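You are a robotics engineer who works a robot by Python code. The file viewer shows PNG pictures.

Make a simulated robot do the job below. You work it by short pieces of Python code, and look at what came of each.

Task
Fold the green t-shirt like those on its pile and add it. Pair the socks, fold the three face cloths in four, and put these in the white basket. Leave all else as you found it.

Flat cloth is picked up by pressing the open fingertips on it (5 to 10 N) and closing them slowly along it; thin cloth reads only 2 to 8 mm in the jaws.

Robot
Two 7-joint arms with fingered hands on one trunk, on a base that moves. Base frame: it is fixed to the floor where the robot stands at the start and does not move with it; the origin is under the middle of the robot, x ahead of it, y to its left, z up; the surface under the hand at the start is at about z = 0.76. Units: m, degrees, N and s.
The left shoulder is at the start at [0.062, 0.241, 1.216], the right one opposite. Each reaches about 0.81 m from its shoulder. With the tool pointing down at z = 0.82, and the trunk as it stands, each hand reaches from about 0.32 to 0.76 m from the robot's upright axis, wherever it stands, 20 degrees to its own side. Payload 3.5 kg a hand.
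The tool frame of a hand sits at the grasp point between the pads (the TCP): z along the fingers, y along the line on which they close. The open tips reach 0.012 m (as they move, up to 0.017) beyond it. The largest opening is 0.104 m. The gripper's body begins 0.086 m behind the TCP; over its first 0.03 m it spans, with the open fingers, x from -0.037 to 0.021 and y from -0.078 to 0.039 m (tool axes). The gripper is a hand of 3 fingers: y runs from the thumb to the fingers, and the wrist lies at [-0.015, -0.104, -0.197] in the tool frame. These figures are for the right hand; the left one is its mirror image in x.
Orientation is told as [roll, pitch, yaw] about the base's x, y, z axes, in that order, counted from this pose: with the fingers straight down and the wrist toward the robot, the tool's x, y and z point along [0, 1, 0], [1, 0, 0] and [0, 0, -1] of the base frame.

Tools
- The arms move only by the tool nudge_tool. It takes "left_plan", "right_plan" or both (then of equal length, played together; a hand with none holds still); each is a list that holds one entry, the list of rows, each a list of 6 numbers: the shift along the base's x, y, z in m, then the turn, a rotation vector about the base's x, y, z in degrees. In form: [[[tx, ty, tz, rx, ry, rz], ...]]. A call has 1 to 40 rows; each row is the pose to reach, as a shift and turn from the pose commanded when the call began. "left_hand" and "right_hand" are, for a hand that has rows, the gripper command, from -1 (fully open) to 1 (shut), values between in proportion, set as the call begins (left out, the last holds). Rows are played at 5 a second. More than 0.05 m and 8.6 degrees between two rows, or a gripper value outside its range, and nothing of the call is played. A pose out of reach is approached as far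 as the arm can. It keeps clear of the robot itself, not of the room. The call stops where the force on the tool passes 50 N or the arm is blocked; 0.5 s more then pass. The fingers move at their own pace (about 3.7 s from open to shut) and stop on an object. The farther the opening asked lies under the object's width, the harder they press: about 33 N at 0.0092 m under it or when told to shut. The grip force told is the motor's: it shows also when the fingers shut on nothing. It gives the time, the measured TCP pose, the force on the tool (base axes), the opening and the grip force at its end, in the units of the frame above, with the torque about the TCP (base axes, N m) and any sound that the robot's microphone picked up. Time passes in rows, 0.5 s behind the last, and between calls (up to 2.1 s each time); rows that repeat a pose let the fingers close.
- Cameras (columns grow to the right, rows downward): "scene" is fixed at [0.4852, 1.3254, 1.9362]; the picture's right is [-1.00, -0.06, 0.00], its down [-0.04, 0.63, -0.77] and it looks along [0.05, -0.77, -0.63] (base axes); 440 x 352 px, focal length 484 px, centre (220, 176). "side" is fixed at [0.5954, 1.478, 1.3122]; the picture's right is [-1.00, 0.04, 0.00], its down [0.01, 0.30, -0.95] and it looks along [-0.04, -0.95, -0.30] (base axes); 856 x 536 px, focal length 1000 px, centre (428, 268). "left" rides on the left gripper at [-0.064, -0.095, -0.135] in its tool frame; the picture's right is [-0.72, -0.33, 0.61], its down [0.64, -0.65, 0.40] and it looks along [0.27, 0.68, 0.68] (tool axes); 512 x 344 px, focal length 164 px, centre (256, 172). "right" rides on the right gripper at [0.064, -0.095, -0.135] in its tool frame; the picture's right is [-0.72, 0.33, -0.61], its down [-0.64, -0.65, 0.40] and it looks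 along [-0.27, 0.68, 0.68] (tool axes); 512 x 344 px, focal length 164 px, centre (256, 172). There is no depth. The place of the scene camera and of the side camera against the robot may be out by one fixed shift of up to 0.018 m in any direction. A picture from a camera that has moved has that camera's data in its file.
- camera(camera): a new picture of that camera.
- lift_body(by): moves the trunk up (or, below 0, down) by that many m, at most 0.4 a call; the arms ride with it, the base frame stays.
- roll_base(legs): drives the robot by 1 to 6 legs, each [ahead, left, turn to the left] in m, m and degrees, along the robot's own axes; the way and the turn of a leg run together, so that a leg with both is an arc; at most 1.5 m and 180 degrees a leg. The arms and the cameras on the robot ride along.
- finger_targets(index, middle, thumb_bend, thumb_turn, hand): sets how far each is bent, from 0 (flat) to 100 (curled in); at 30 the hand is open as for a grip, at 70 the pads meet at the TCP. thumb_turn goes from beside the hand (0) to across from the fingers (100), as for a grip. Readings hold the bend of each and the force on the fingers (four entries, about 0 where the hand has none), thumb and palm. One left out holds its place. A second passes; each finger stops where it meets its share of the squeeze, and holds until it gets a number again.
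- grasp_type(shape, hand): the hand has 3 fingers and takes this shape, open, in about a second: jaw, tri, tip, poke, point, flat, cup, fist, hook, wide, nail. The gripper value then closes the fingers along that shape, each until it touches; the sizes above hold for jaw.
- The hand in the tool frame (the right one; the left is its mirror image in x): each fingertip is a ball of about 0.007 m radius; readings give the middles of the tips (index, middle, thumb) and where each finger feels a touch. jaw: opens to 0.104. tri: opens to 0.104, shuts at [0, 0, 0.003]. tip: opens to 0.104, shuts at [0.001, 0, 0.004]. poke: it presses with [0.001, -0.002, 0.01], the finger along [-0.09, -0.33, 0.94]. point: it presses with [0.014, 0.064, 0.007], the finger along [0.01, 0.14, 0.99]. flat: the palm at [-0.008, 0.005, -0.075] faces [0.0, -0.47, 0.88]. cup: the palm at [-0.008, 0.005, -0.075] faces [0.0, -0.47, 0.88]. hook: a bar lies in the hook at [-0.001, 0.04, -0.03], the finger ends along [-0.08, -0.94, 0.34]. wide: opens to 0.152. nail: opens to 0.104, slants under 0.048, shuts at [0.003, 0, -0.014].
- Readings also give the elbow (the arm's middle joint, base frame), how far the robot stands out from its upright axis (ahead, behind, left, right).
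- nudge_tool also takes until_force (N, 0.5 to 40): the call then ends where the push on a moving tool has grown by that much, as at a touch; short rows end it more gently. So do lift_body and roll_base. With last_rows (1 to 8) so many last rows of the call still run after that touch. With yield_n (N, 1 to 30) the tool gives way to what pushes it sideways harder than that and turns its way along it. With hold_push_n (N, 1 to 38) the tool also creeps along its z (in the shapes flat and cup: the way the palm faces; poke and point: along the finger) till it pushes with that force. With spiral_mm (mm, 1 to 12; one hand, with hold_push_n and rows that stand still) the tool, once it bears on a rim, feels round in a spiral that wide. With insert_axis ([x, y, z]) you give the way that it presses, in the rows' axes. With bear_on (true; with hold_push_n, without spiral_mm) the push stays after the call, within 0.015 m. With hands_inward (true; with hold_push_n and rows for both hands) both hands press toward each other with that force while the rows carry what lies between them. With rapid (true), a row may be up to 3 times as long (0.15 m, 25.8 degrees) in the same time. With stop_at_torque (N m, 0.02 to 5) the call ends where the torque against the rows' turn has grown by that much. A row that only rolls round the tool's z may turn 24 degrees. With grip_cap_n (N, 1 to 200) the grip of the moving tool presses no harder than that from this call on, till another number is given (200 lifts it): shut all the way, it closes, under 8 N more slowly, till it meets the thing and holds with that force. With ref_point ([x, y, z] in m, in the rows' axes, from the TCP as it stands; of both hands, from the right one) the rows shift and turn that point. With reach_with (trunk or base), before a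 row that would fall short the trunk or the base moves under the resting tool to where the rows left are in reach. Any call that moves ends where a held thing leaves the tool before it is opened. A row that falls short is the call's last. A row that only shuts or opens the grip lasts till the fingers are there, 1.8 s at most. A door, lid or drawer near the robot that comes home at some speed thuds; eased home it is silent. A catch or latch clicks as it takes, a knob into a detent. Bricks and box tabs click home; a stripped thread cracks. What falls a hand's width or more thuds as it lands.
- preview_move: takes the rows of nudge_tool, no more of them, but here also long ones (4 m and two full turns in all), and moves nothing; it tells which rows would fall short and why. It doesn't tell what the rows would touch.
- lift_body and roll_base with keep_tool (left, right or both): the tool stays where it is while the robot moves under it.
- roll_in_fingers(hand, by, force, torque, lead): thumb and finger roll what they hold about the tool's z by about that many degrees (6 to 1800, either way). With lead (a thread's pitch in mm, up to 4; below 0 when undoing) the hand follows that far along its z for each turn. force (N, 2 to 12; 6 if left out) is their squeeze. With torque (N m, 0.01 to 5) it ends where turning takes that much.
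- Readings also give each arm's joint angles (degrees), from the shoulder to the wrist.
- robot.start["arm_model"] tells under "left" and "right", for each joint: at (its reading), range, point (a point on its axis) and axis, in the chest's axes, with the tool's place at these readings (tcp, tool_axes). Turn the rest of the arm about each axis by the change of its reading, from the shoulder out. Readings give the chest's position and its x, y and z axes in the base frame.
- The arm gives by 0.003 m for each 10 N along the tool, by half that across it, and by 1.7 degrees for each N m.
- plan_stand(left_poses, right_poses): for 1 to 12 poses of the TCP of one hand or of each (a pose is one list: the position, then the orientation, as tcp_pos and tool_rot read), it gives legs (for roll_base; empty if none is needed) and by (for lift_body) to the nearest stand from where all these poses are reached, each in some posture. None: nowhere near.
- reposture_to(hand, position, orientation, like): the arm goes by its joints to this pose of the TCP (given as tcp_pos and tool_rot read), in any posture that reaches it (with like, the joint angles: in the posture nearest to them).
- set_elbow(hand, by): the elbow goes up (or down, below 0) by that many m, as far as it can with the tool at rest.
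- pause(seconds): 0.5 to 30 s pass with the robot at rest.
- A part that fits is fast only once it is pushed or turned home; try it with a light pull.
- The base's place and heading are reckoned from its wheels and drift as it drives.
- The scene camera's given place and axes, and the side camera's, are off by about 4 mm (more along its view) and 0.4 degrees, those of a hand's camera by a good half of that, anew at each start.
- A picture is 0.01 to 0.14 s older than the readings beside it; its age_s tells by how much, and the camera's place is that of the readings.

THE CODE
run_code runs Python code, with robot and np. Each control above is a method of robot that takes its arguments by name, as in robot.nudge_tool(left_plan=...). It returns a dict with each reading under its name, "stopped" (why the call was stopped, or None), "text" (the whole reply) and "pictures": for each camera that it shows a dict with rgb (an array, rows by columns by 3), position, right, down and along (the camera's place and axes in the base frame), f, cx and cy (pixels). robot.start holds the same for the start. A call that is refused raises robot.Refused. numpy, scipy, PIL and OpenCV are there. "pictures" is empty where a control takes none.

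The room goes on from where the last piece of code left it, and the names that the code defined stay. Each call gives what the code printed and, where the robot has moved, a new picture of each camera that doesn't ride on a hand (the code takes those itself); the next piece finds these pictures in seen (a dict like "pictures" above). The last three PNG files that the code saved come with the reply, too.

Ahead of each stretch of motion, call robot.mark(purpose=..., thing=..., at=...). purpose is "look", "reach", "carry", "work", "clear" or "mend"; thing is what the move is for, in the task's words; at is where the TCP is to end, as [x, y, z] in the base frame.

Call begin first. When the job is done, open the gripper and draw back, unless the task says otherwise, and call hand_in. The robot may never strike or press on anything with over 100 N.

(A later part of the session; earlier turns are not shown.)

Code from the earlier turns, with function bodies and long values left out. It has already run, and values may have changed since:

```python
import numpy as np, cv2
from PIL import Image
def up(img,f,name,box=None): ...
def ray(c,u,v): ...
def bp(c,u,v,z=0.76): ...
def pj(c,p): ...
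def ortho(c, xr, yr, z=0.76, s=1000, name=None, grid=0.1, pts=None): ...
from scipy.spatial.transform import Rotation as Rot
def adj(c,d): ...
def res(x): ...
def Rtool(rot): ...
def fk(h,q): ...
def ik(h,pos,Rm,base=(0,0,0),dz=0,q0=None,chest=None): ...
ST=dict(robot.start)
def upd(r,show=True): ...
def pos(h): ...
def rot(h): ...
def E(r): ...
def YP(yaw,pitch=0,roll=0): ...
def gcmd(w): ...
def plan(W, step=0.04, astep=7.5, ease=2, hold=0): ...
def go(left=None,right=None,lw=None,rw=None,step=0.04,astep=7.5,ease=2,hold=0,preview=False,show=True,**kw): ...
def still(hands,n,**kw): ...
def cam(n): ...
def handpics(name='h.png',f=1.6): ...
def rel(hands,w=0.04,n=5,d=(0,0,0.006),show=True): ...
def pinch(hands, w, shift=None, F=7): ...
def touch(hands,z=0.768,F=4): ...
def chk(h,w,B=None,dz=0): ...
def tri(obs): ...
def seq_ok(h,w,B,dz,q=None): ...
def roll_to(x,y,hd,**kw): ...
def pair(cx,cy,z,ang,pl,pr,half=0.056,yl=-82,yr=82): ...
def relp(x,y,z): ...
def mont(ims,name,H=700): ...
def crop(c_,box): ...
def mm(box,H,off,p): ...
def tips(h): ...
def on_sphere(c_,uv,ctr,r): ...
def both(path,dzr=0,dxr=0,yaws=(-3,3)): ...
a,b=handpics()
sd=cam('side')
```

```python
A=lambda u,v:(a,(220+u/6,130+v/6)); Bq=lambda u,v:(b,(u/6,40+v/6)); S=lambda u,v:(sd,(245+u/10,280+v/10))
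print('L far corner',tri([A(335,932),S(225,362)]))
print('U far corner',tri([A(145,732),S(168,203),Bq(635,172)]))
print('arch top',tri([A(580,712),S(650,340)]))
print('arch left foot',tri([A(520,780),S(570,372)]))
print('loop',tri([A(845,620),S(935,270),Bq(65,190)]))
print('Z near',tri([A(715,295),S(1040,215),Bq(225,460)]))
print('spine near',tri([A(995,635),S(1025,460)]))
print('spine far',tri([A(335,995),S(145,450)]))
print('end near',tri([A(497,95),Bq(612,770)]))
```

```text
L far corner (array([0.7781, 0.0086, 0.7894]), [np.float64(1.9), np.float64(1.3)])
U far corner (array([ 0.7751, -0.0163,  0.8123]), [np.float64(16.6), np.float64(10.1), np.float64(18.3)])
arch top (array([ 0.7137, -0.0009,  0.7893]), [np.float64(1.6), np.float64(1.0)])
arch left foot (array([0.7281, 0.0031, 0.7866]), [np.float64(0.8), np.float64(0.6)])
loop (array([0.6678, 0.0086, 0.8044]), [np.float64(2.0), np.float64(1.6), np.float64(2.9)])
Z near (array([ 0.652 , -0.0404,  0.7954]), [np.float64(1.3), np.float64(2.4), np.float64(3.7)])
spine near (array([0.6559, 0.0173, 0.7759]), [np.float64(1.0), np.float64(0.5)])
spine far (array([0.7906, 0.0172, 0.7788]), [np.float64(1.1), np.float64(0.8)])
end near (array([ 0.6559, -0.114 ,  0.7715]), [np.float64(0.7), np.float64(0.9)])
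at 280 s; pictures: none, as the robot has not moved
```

```python
R0=rot('left'); 
off=(E(R0) if not isinstance(R0,Rot) else R0).inv().apply(tips('left')[2]-pos('left')); print(off)
def thumb_at(p,r): return (np.array(p)-r.apply(off),r)
r=YP(-88,-15,2)
w1=[thumb_at((0.714,0.012,0.815),YP(-88,-8,3)),thumb_at((0.712,0.024,0.795),r),thumb_at((0.712,0.014,0.7875),r)]
w2=[thumb_at((0.712,-0.012,0.787),r),thumb_at((0.714,-0.025,0.800),r),thumb_at((0.717,-0.05,0.812),r),thumb_at((0.72,-0.08,0.806),r),thumb_at((0.72,-0.11,0.797),r),thumb_at((0.72,-0.125,0.815),r)]
go(left=w1+w2,step=0.012,astep=6,preview=True)
```

```text
[-0.0306  0.0004 -0.0025]
22 rows left hand would fall short: row 18, 19, 20, 21, 22 (row 18: the arm is stretched; short by 0.008 m and 0.0 degrees; the last pose is in reach with the trunk moved by -0.1 m; with reach_with the robot looks for a place from which the rows are in reach)
left fingertips at the last pose, as now bent (base frame): [[0.716, -0.184, 0.829], [0.732, -0.183, 0.83], [0.719, -0.125, 0.815]]
at 280 s; pictures: scene, side
```

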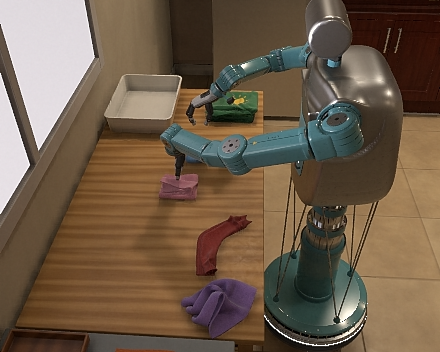

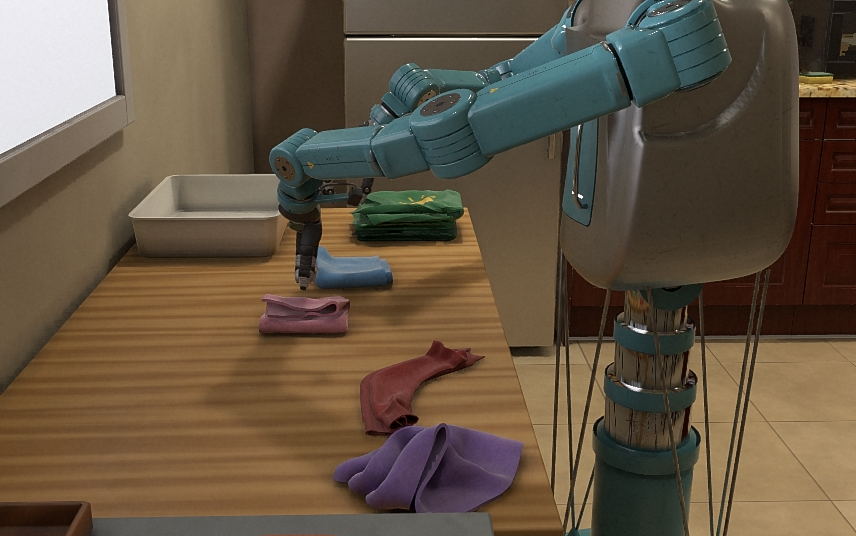

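```python
off=np.array([-(0.035+0.0075),0.0004,-0.0025])
r=YP(-88,-27,4)
w1=[thumb_at((0.714,0.014,0.818),YP(-88,-15,4)),thumb_at((0.712,0.026,0.797),r),thumb_at((0.712,0.014,0.7875),r),thumb_at((0.712,-0.008,0.787),r)]
w2=[thumb_at((0.714,-0.025,0.800),r),thumb_at((0.717,-0.05,0.812),r),thumb_at((0.72,-0.08,0.806),r),thumb_at((0.72,-0.11,0.797),r),thumb_at((0.72,-0.125,0.815),r)]
go(left=w1+w2,step=0.012,astep=6,preview=True)
robot.mark(purpose='mend',thing='pink face cloth',at=list(w1[-1][0]))
go(left=w1,lw=0.07,step=0.012,astep=6)
print(tips('left'))
a,b=handpics()
sd=cam('side'); up(sd['rgb'][230:360,225:385],7,'s.png')
```

```text
23 rows left hand would fall short: row 20, 21, 22, 23 (row 20: the arm is stretched; short by 0.009 m and 0.0 degrees; the last pose is in reach with the trunk moved by -0.1 m; with reach_with the robot looks for a place from which the rows are in reach)
left fingertips at the last pose, as now bent (base frame): [[0.716, -0.191, 0.847], [0.733, -0.189, 0.848], [0.72, -0.136, 0.82]]
t 282.3 stopped: None base [0.1702, -0.0029, -0.4]
  left [0.7125, -0.0443, 0.8086] [3.8, -27.1, -87.8] F [0.6, 0.7, 0.0] w 0.0689 g 0.1 el [0.468, 0.254, 1.026]
  right [0.66, -0.2702, 0.9106] [-0.1, -4.7, 3.0] F [-1.0, -0.4, -0.4] w 0.0315 g 0.1 el [0.341, -0.487, 1.078]
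   ["left joints allow a turn about the tool's z of: [10.0, -30.0]"]
[[ 0.70789393 -0.08333011  0.82317136]
 [ 0.72511358 -0.08258757  0.82486621]
 [ 0.71143325 -0.00788991  0.78604524]]
at 282 s; pictures: scene, side, h.png, s.png
```

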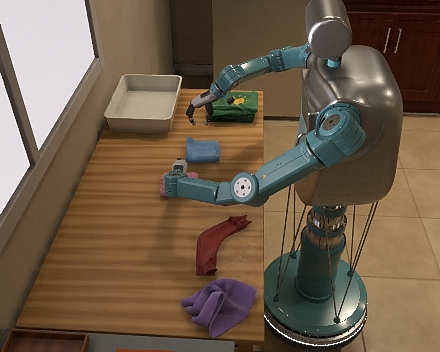

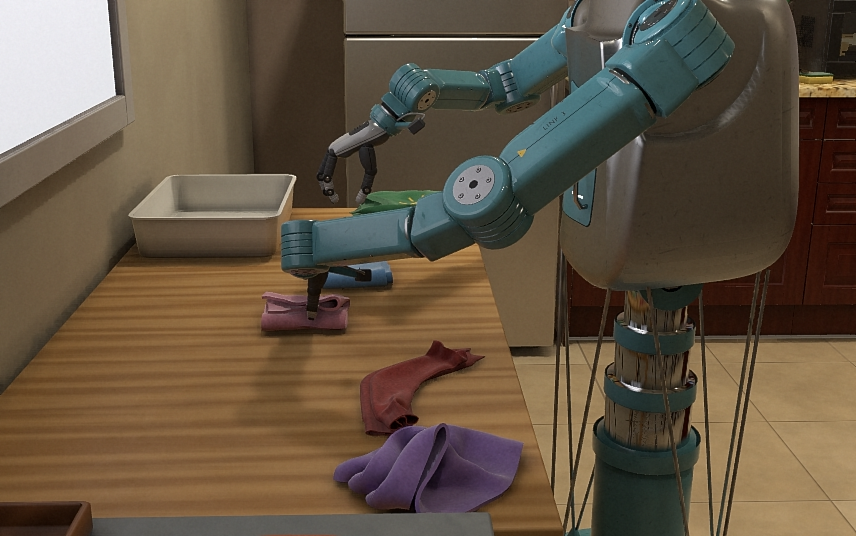

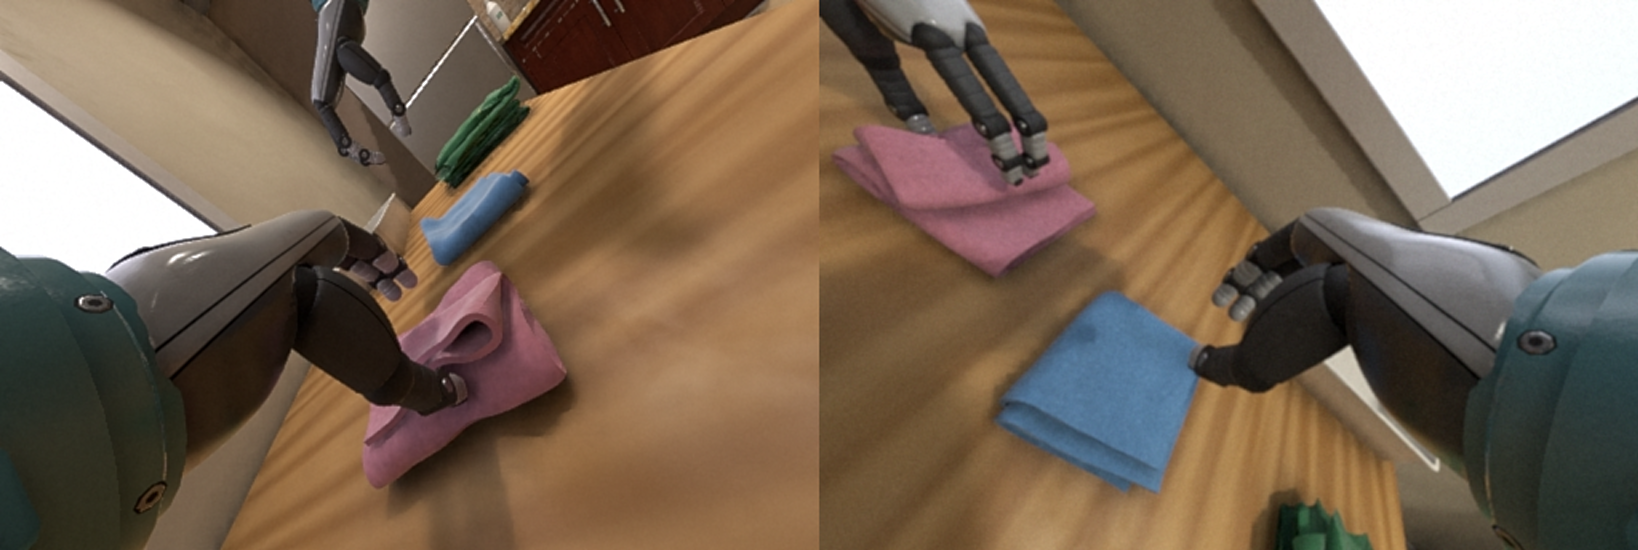

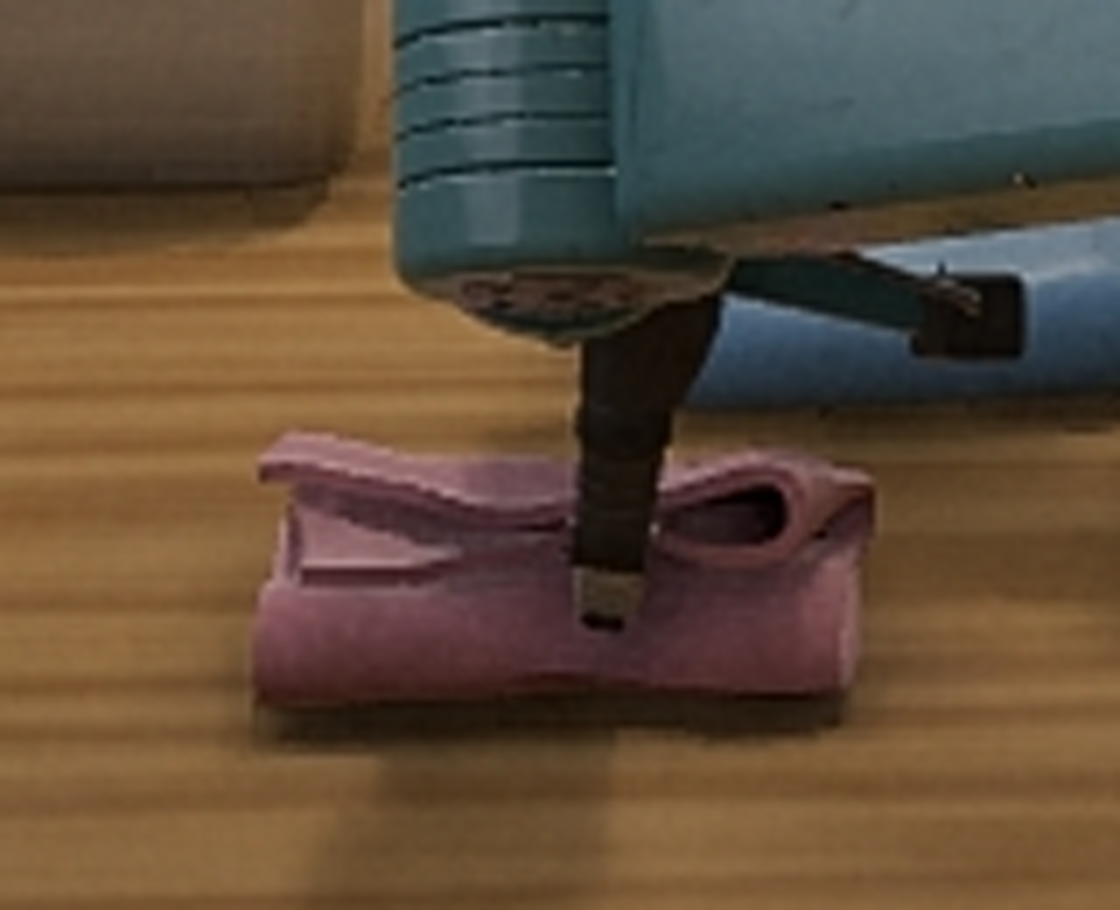

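```python
up(a['rgb'][150:315,215:365],7,'a.png')
S=lambda u,v:(sd,(225+u/7,230+v/7))
up(b['rgb'][40:190,0:190],6,'b.png')
```

```text
at 282 s; pictures: a.png, b.png
```

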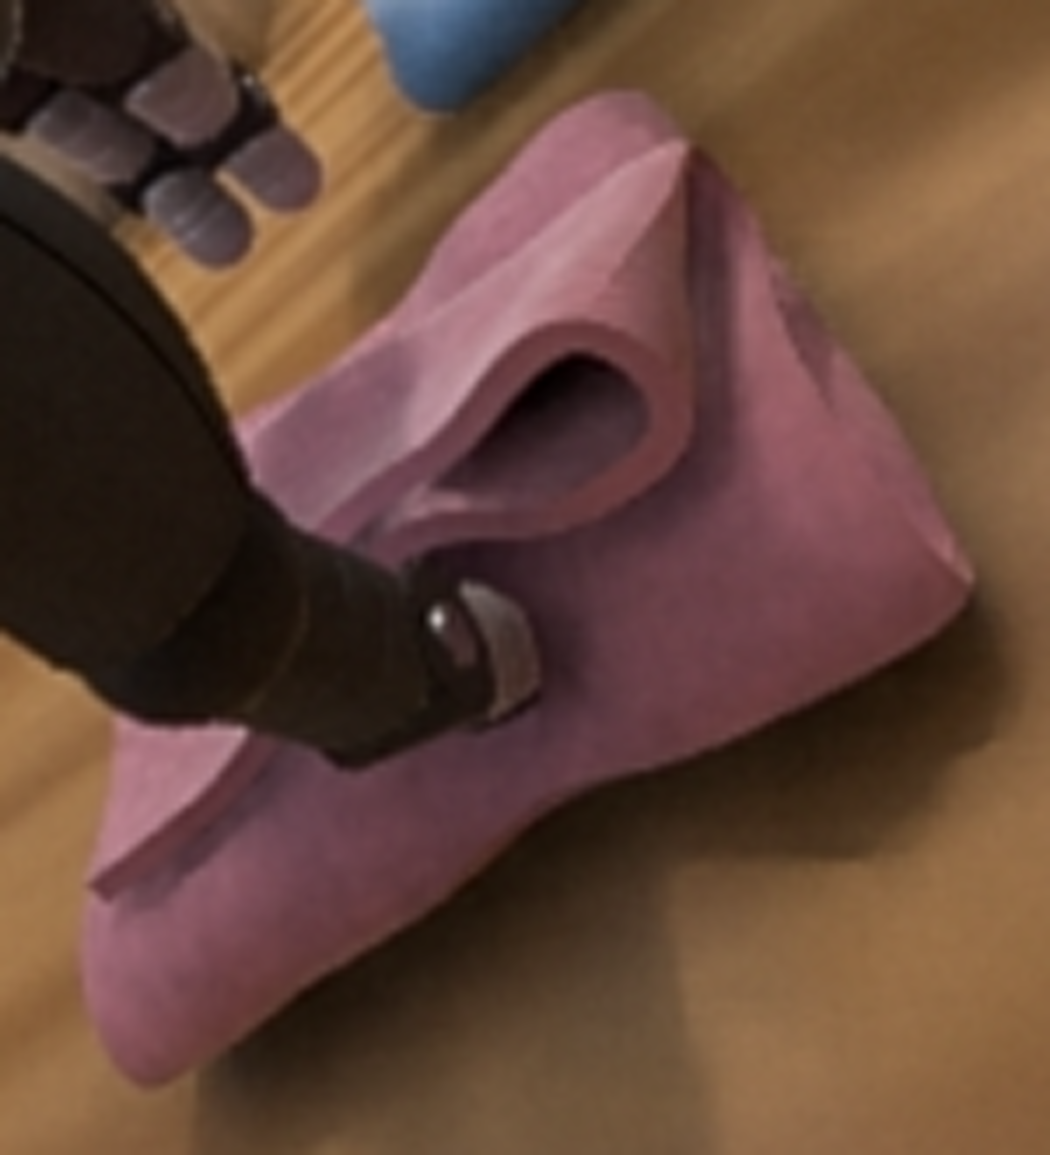

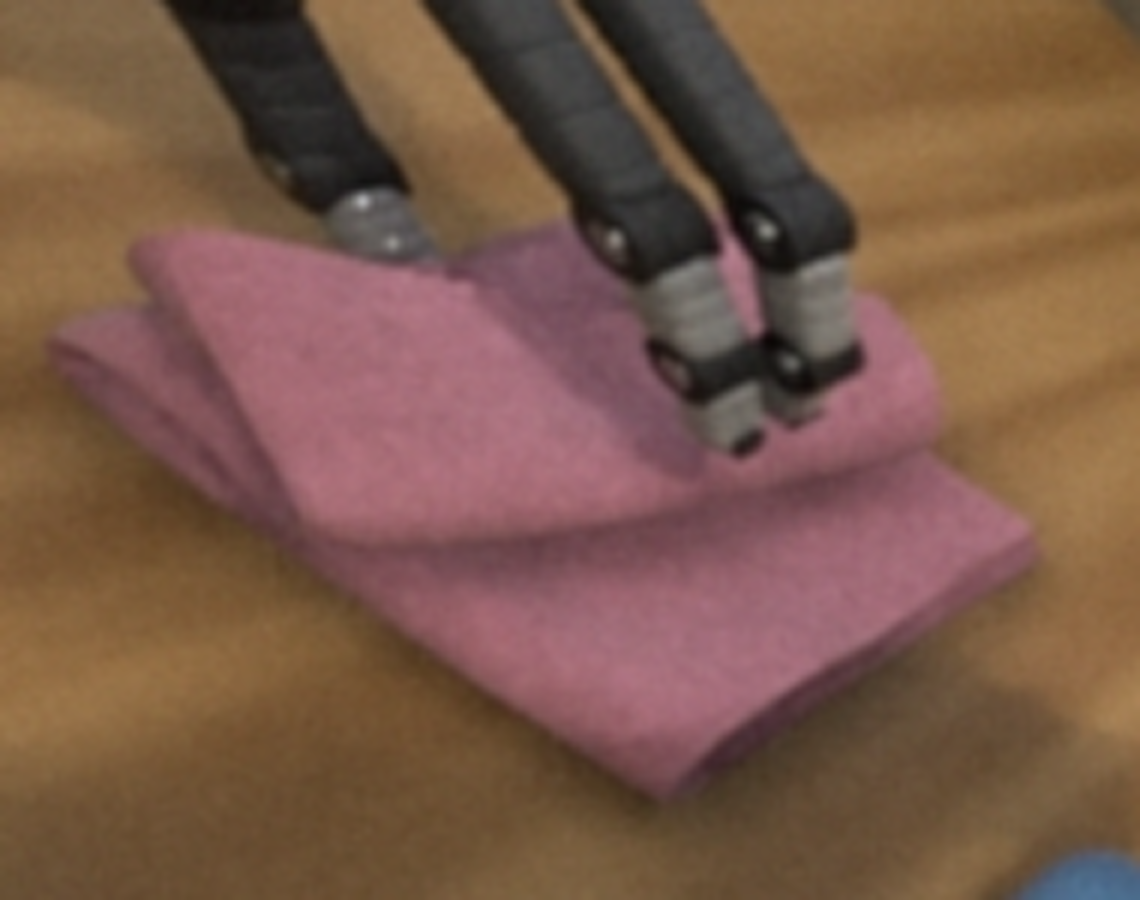

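```python
r2=YP(-85,-27,8)
w2=[thumb_at((0.712,-0.016,0.791),r),thumb_at((0.712,-0.032,0.796),r),thumb_at((0.713,-0.046,0.806),r),thumb_at((0.714,-0.066,0.814),YP(-87,-27,6)),thumb_at((0.715,-0.09,0.808),r2)]
go(left=w2,step=0.008,astep=6,preview=True)
go(left=w2,step=0.008,astep=6,ease=1)
print(tips('left'))
a,b=handpics()
sd=cam('side'); up(sd['rgb'][230:360,225:385],7,'s.png')
```

```text
13 rows every row is in reach
left fingertips at the last pose, as now bent (base frame): [[0.715, -0.167, 0.845], [0.732, -0.165, 0.847], [0.715, -0.09, 0.807]]
t 285.3 stopped: None base [0.1702, -0.0029, -0.4]
  left [0.7177, -0.1269, 0.8293] [8.0, -27.0, -85.2] F [0.7, 0.7, 0.2] w 0.0689 g 0.1 el [0.473, 0.213, 1.033]
  right [0.6599, -0.2701, 0.9106] [-0.1, -4.7, 3.0] F [-0.2, -0.1, -0.1] w 0.0315 g 0.1 el [0.341, -0.487, 1.078]
   ["left joints allow a turn about the tool's z of: [20.0, -10.0]"]
[[ 0.71524823 -0.16629031  0.84341674]
 [ 0.73220998 -0.16421451  0.84623274]
 [ 0.71523161 -0.0905001   0.80683883]]
at 285 s; pictures: scene, side, h.png, s.png
```

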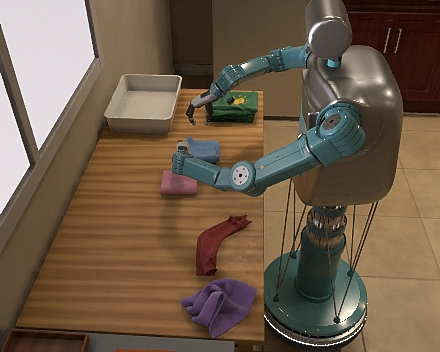

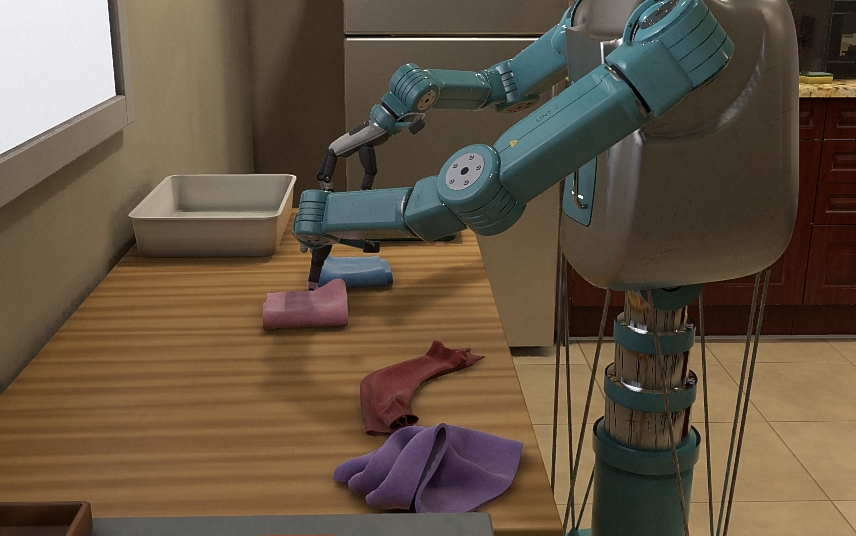

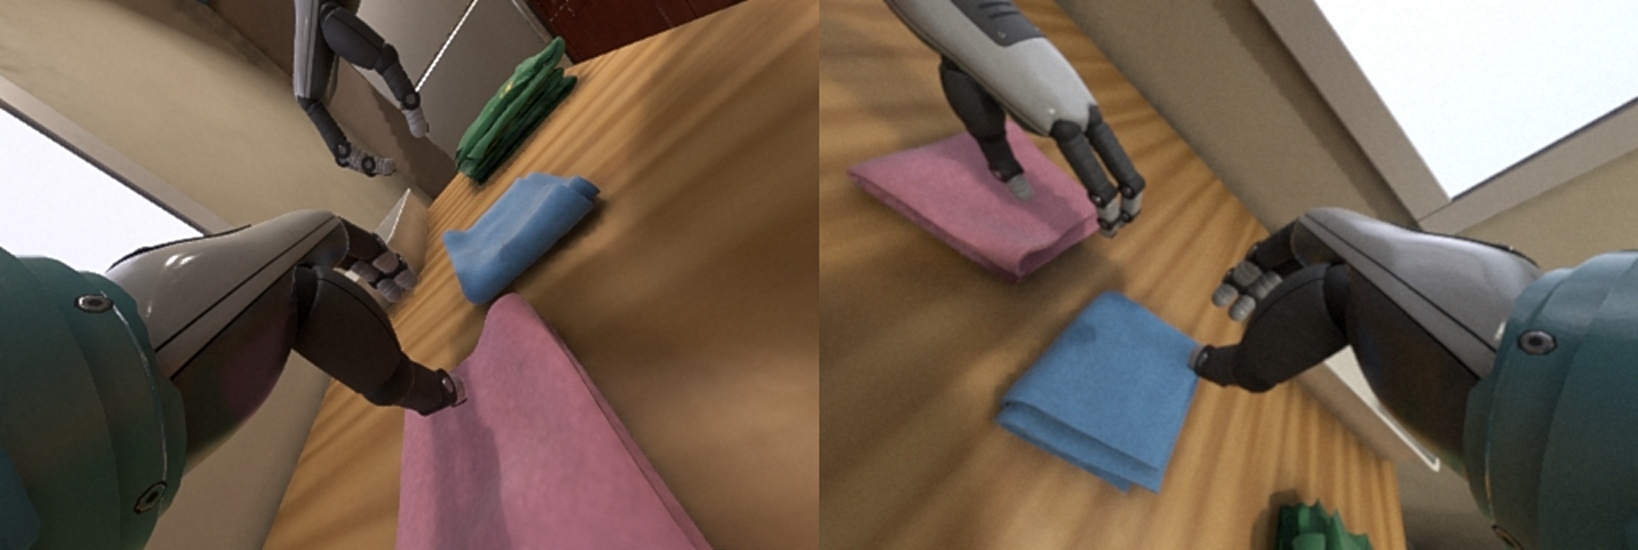

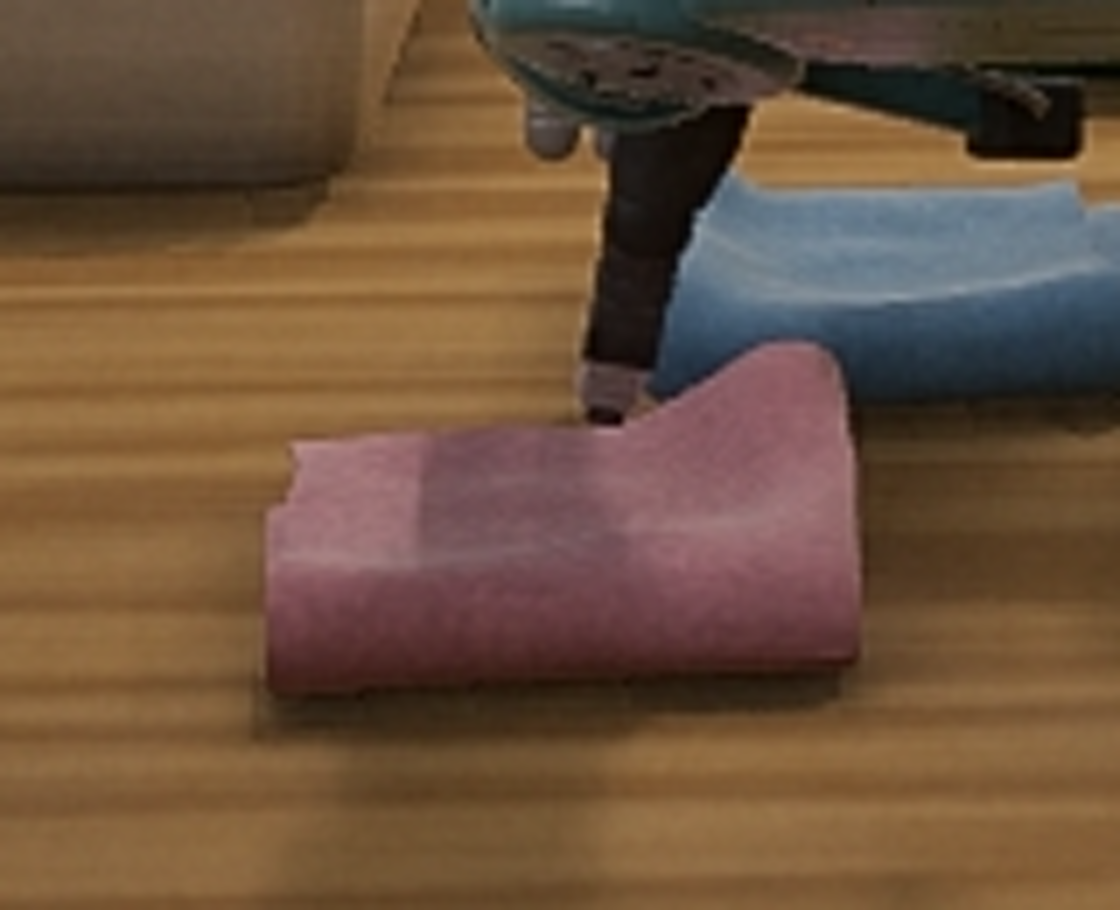

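```python
ortho(b,(0.55,0.90),(-0.36,0.14),z=0.775,s=2000,name='o.png',grid=0.05)
sc=cam('scene')
ortho(sc,(0.38,0.72),(0.30,0.64),z=0.765,s=2800,name='a.png',grid=0.05)
up(sd['rgb'][405:530,320:540],6,'s.png')
```

```text
at 285 s; pictures: o.png, a.png, s.png
```

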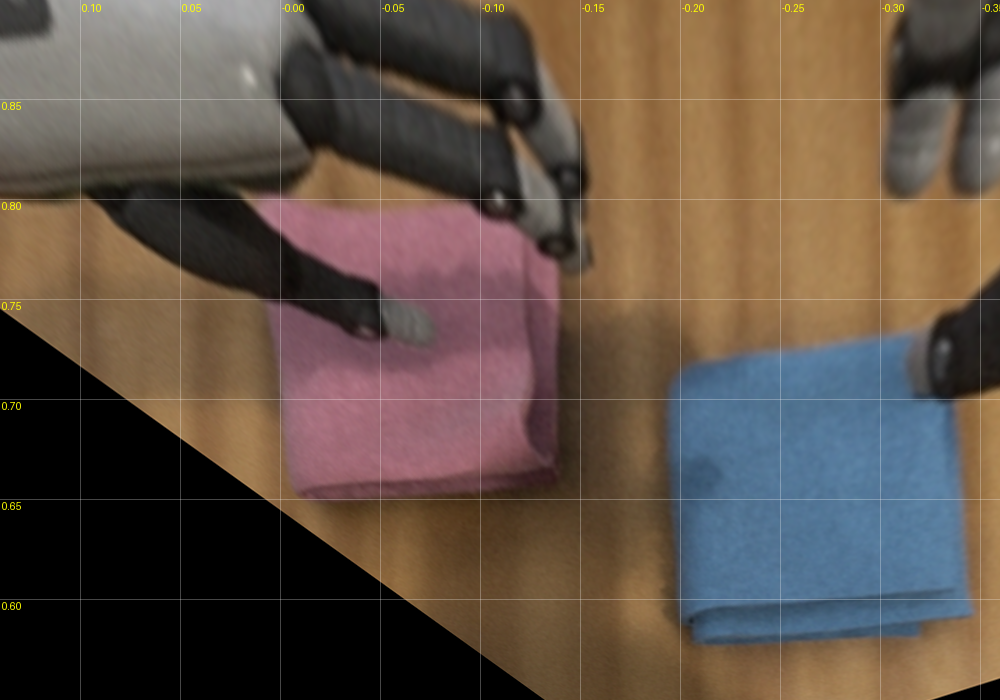

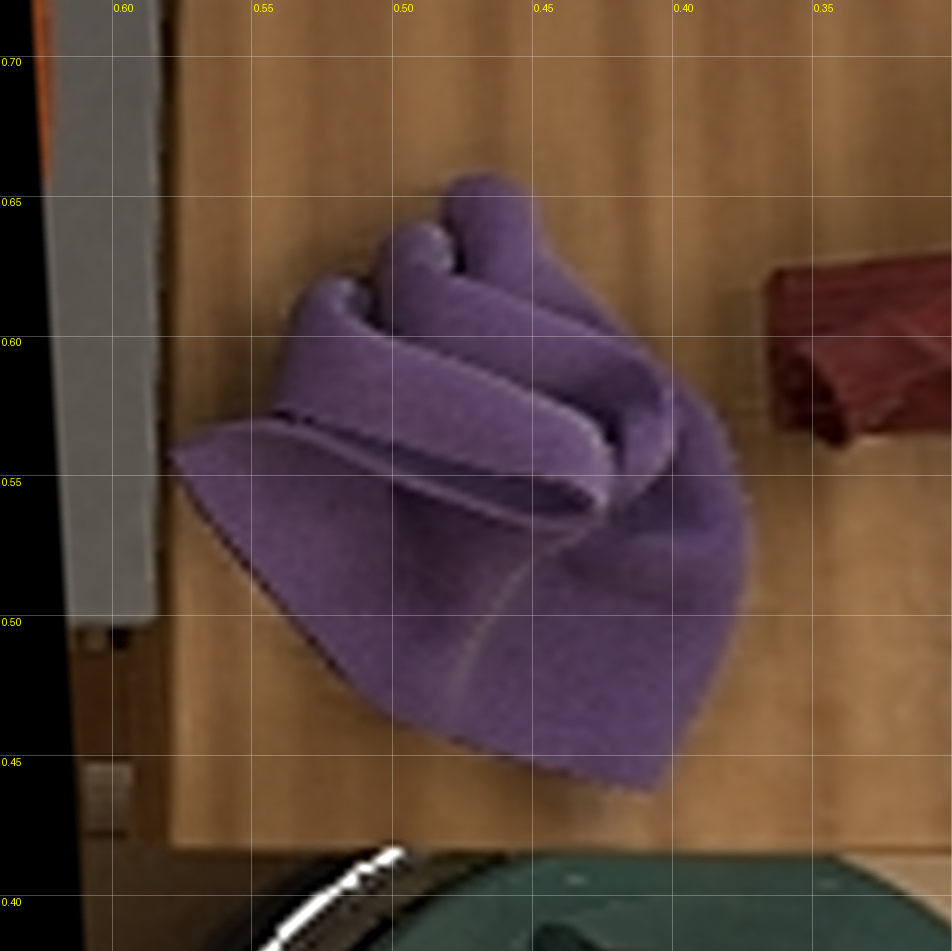

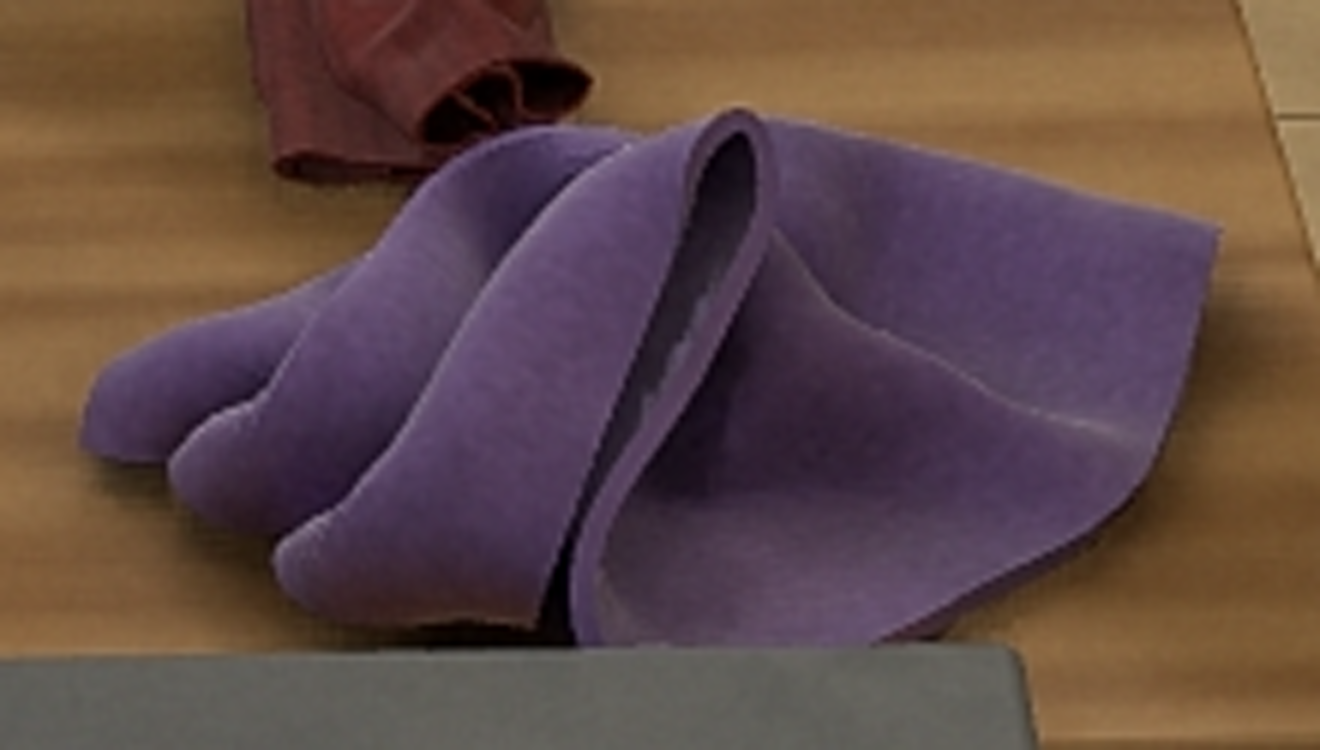

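```python
S=lambda u,v:(sd,(320+u/6,405+v/6))
def C_(u,v): return (sc,tuple(pj(sc,np.array([0.72-v/2800,0.64-u/2800,0.765]))))
print('A',tri([S(1220,230),C_(655,793)]))
print('mid',tri([S(1150,470),C_(455,738)]))
print('looptop',tri([S(740,112),C_(608,495)]))
print('C',tri([S(540,625),C_(272,412)]))
print('B',0.72-455/2800,0.64-168/2800)
B=(0.05,0.55,-15)
chk('right',[((0.46,0.42,0.90),YP(-15,-5)),((0.46,0.42,0.775),YP(-15,0))],B)
chk('left',[((0.54,0.56,0.90),YP(-55,-5)),((0.54,0.56,0.775),YP(-55,0))],B)
print(ST['left_joint angles'],ST['right_joint angles'])
```

```text
A (array([0.4374, 0.4122, 0.7731]), [np.float64(0.3), np.float64(0.1)])
mid (array([0.457 , 0.4679, 0.752 ]), [np.float64(0.9), np.float64(0.3)])
looptop (array([0.5381, 0.4735, 0.8312]), [np.float64(1.9), np.float64(0.8)])
C (array([0.5737, 0.5442, 0.7674]), [np.float64(1.0), np.float64(0.4)])
B 0.5575 0.5800000000000001
right [0.46 0.42 0.9 ] [  0.  -5. -15.] [  45.   14.  -66.  119.    2. -104.   68.] 0.0 [0.22 0.2  0.99]
right [0.46  0.42  0.775] [  0.   0. -15.] [ 38.  15. -71. 101.  -1. -84.  71.] 0.0 [0.19 0.21 0.96]
left [0.54 0.56 0.9 ] [ -0.  -5. -55.] [ 28.  31. -28. 118.  41. -76.   2.] 0.0 [0.33 0.87 0.98]
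left [0.54  0.56  0.775] [  0.   0. -55.] [ 23.  27. -34. 100.  35. -61.  -6.] 0.0 [0.3  0.86 0.96]
[56.4, 0.2, -62.2, 45.7, 106.4, -38.3, -83.1] [39.1, 57.7, -45.4, 121.1, 31.4, -68.8, 50.9]
at 285 s; pictures: none, as the robot has not moved
```

```python
robot.mark(purpose='reach',thing='purple face cloth',at=[0.52,0.57,0.92])
L=[((0.705,-0.10,0.875),YP(-80,-22,5)),((0.62,0.14,0.92),YP(-40,-8))]
R_=[((0.655,-0.26,0.915),YP(3,-5)),((0.59,-0.03,0.92),YP(0,-8))]
go(left=L,right=R_,preview=True)
go(left=L,right=R_,lw=0.034,rw=0.034)
roll_to(0.05,0.55,-15)
a,b=handpics()
```

```text
10 rows every row is in reach
left fingertips at the last pose, as now bent (base frame): [[0.648, 0.108, 0.922], [0.659, 0.121, 0.922], [0.587, 0.167, 0.911]]
right fingertips at the last pose, as now bent (base frame): [[0.612, -0.024, 0.919], [0.612, -0.041, 0.919], [0.568, -0.03, 0.914]]
t 287.7 stopped: None base [0.1702, -0.0029, -0.4]
  left [0.619, 0.1396, 0.9203] [0.0, -8.0, -39.8] F [0.3, -0.6, -0.6] w 0.0353 g 0.0 el [0.388, 0.477, 1.111]
  right [0.59, -0.0295, 0.9201] [-0.1, -7.9, -0.2] F [-0.9, -0.9, 0.4] w 0.0347 g 0.1 el [0.421, -0.297, 0.989]
   ["left joints allow a turn about the tool's z of: [210.0, -130.0]", "right joints allow a turn about the tool's z of: [10.0, -260.0]"]
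t 291.2 stopped: None base [0.0436, 0.5527, -13.9]
  left [0.5145, 0.5798, 0.9202] [0.0, -8.0, -53.5] F [0.1, 0.0, -0.3] w 0.0353 g 0.0 el [0.37, 0.962, 1.111]
  right [0.4458, 0.4222, 0.92] [0.0, -7.9, -13.8] F [-1.2, -0.5, 0.7] w 0.0347 g 0.1 el [0.218, 0.201, 0.989]
at 291 s; pictures: scene, side, h.png
```

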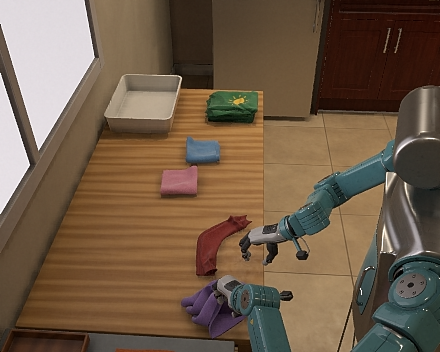

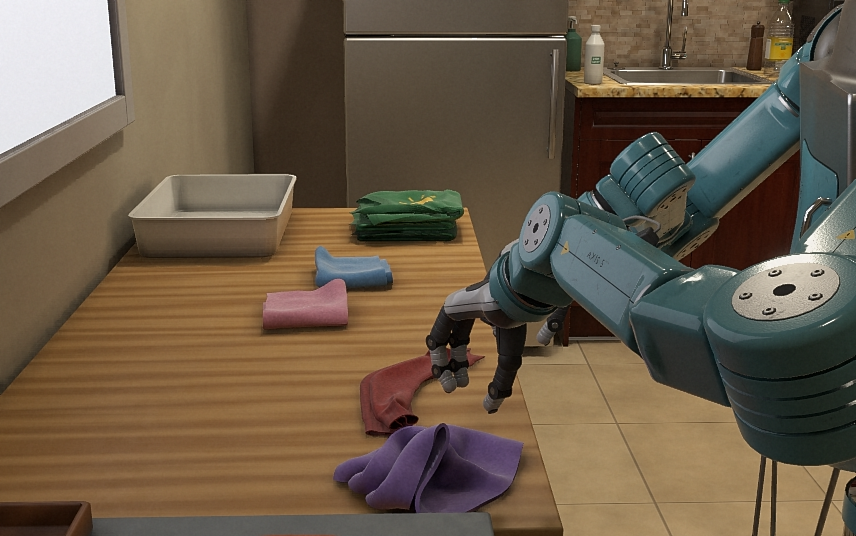

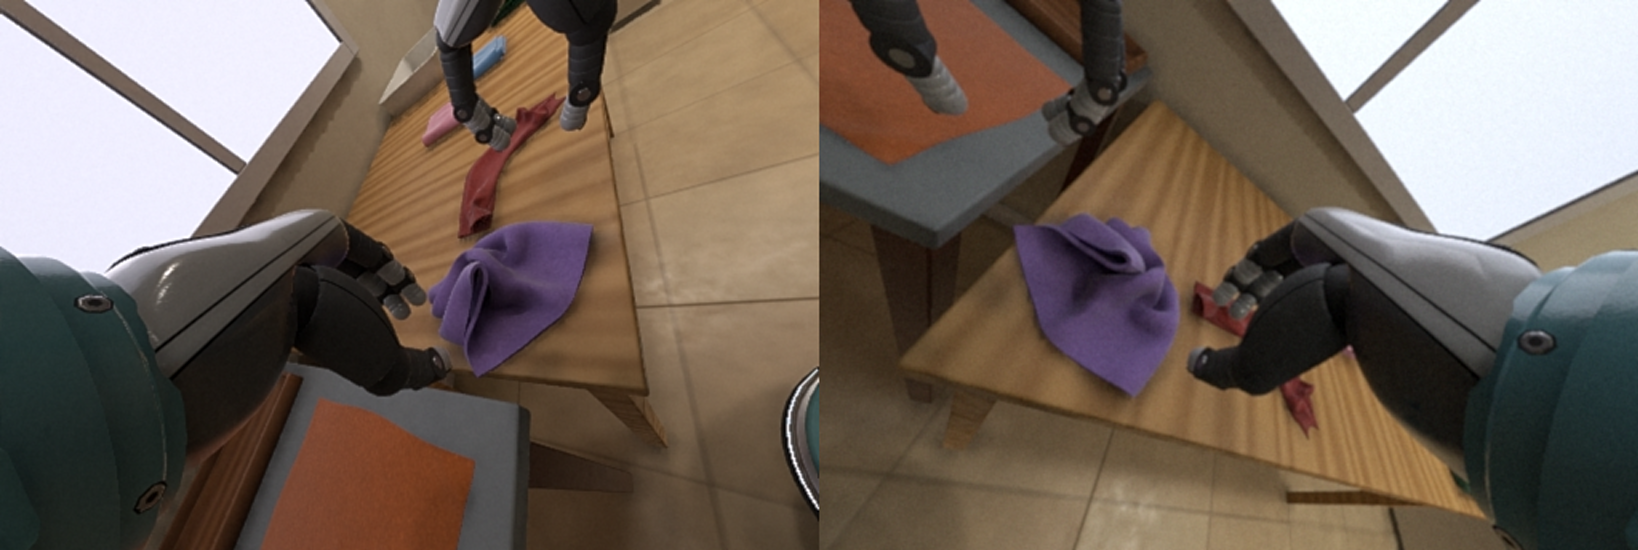

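```python
up(a['rgb'][125:250,255:385],8,'a.png')
up(b['rgb'][125:255,110:240],8,'b.png')
o1=ortho(a,(0.40,0.68),(0.34,0.62),z=0.767,s=2800,name='o1.png',grid=0.05)
o2=ortho(b,(0.40,0.68),(0.34,0.62),z=0.767,s=2800,name='o2.png',grid=0.05)
Image.fromarray(np.concatenate([np.array(Image.open('o1.png')),np.array(Image.open('o2.png'))],1)).save('o.png')
up(a['rgb'][125:250,255:385],8,'a.png')
up(b['rgb'][125:255,110:240],8,'b.png')
```

```text
at 291 s; pictures: o.png, a.png, b.png
```

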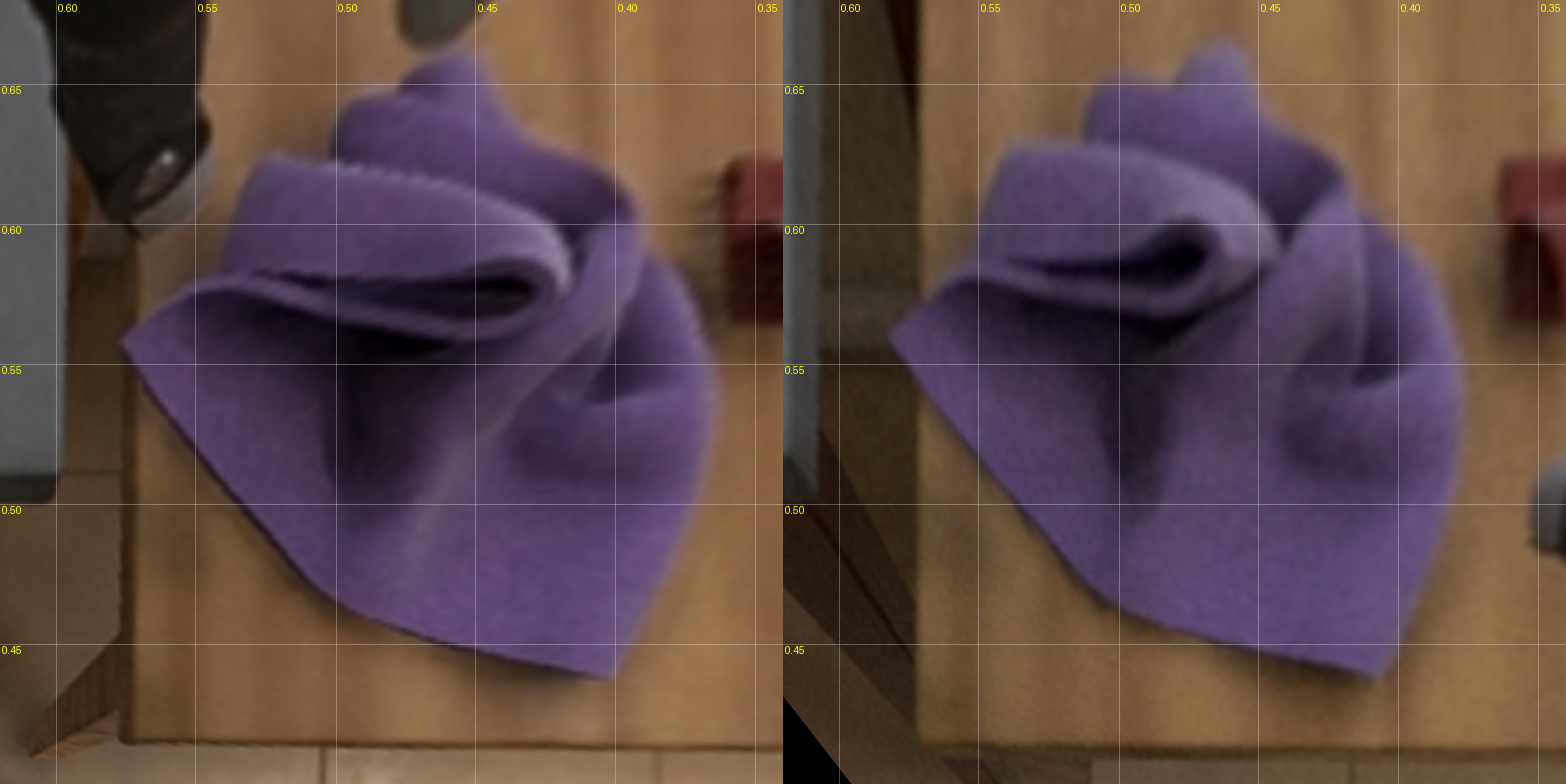

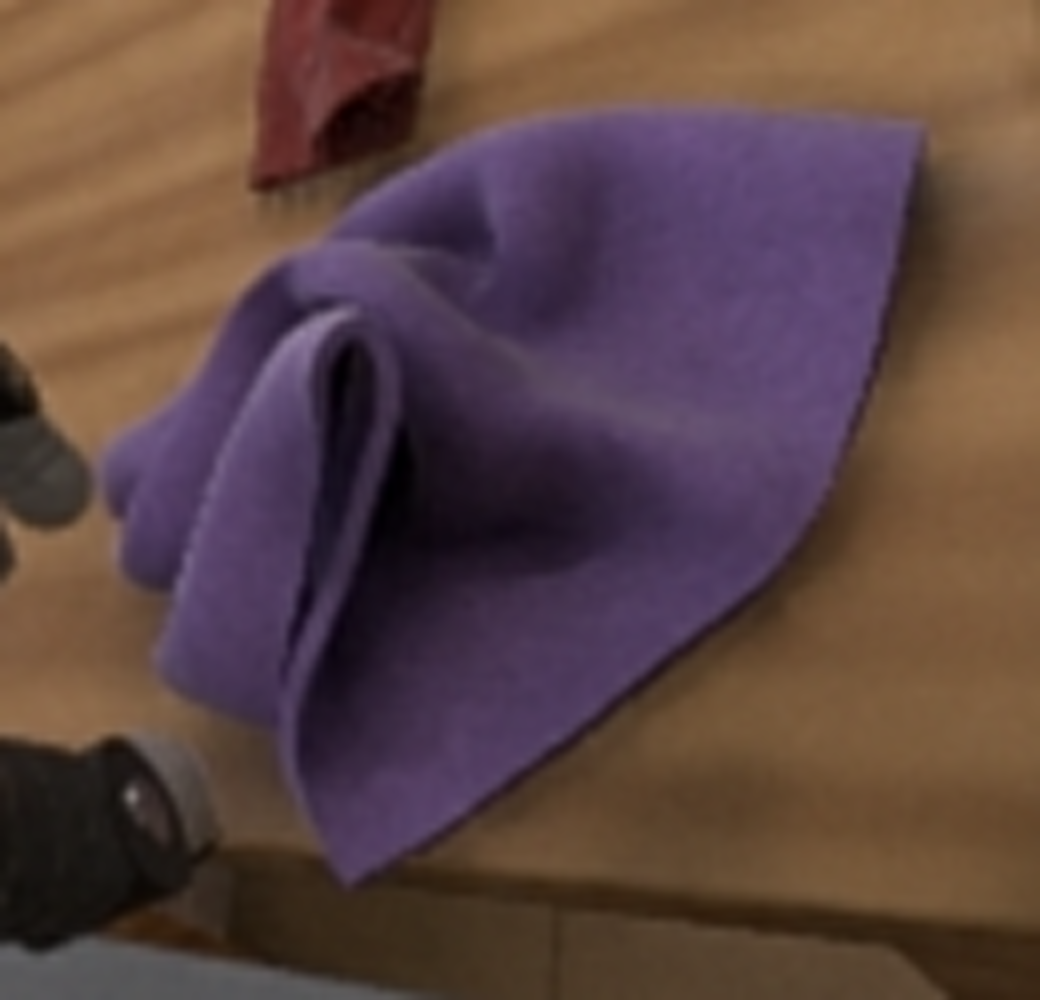

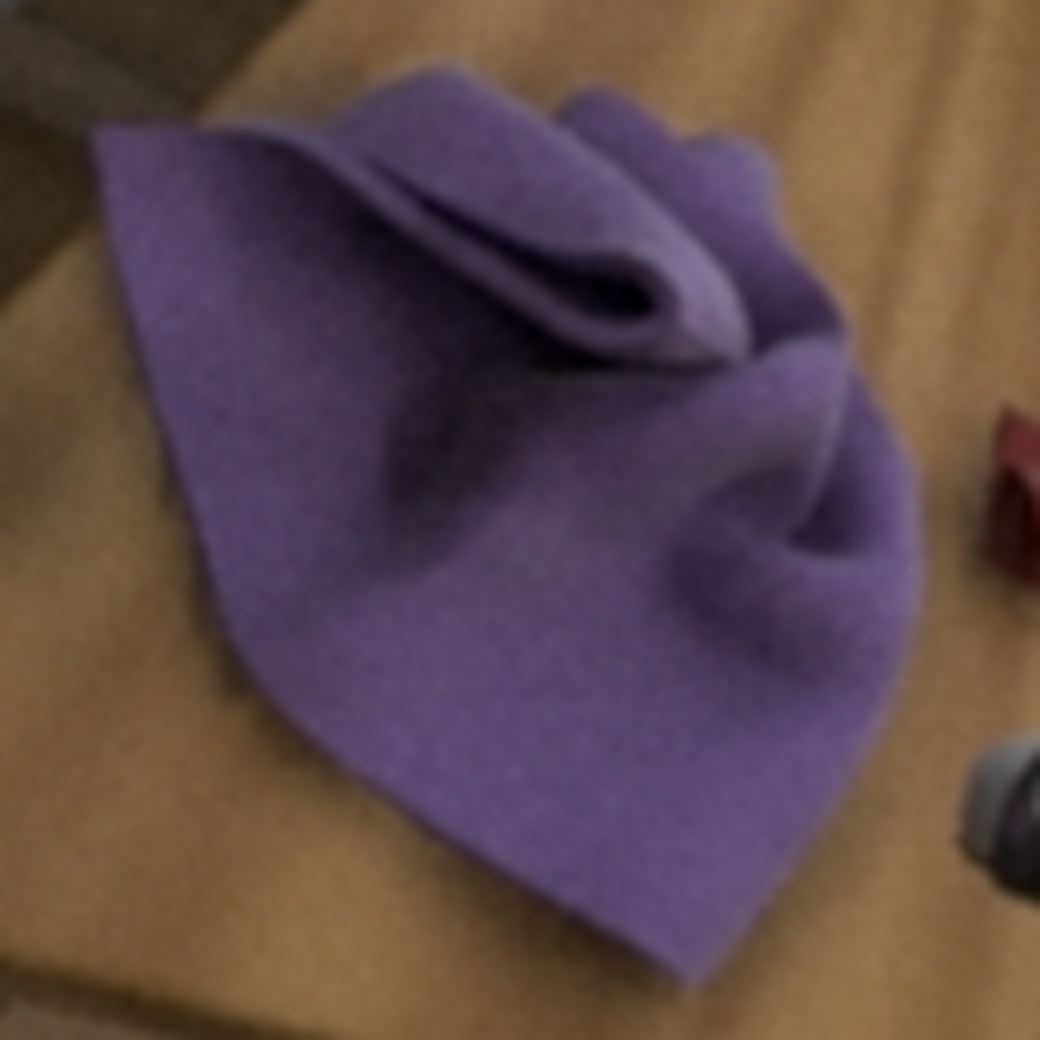

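```python
A=lambda u,v:(a,(255+u/8,125+v/8)); Bq=lambda u,v:(b,(110+u/8,125+v/8))
print('A',tri([A(925,124),Bq(697,987)]))
print('B',tri([A(350,888),Bq(92,128)]))
print('mid',tri([A(785,565),Bq(255,680)]))
print('loop',tri([A(345,312),Bq(690,310)]))
print('sock cuff corner',tri([A(252,190),Bq(1005,410)]))
print('table corner',tri([(a,(645/1.6,392/1.6)),(b,((900-819.2)/1.6,358/1.6))]))
```

```text
A (array([0.4352, 0.4098, 0.7766]), [np.float64(0.3), np.float64(0.3)])
B (array([0.5507, 0.5795, 0.7786]), [np.float64(0.1), np.float64(0.1)])
mid (array([0.4691, 0.5033, 0.761 ]), [np.float64(0.6), np.float64(0.7)])
loop (array([0.5317, 0.4738, 0.8384]), [np.float64(0.1), np.float64(0.1)])
sock cuff corner (array([0.6166, 0.3654, 0.7725]), [np.float64(0.3), np.float64(0.3)])
table corner (array([0.4179, 0.5736, 0.7664]), [np.float64(1.9), np.float64(2.3)])
at 291 s; pictures: none, as the robot has not moved
```

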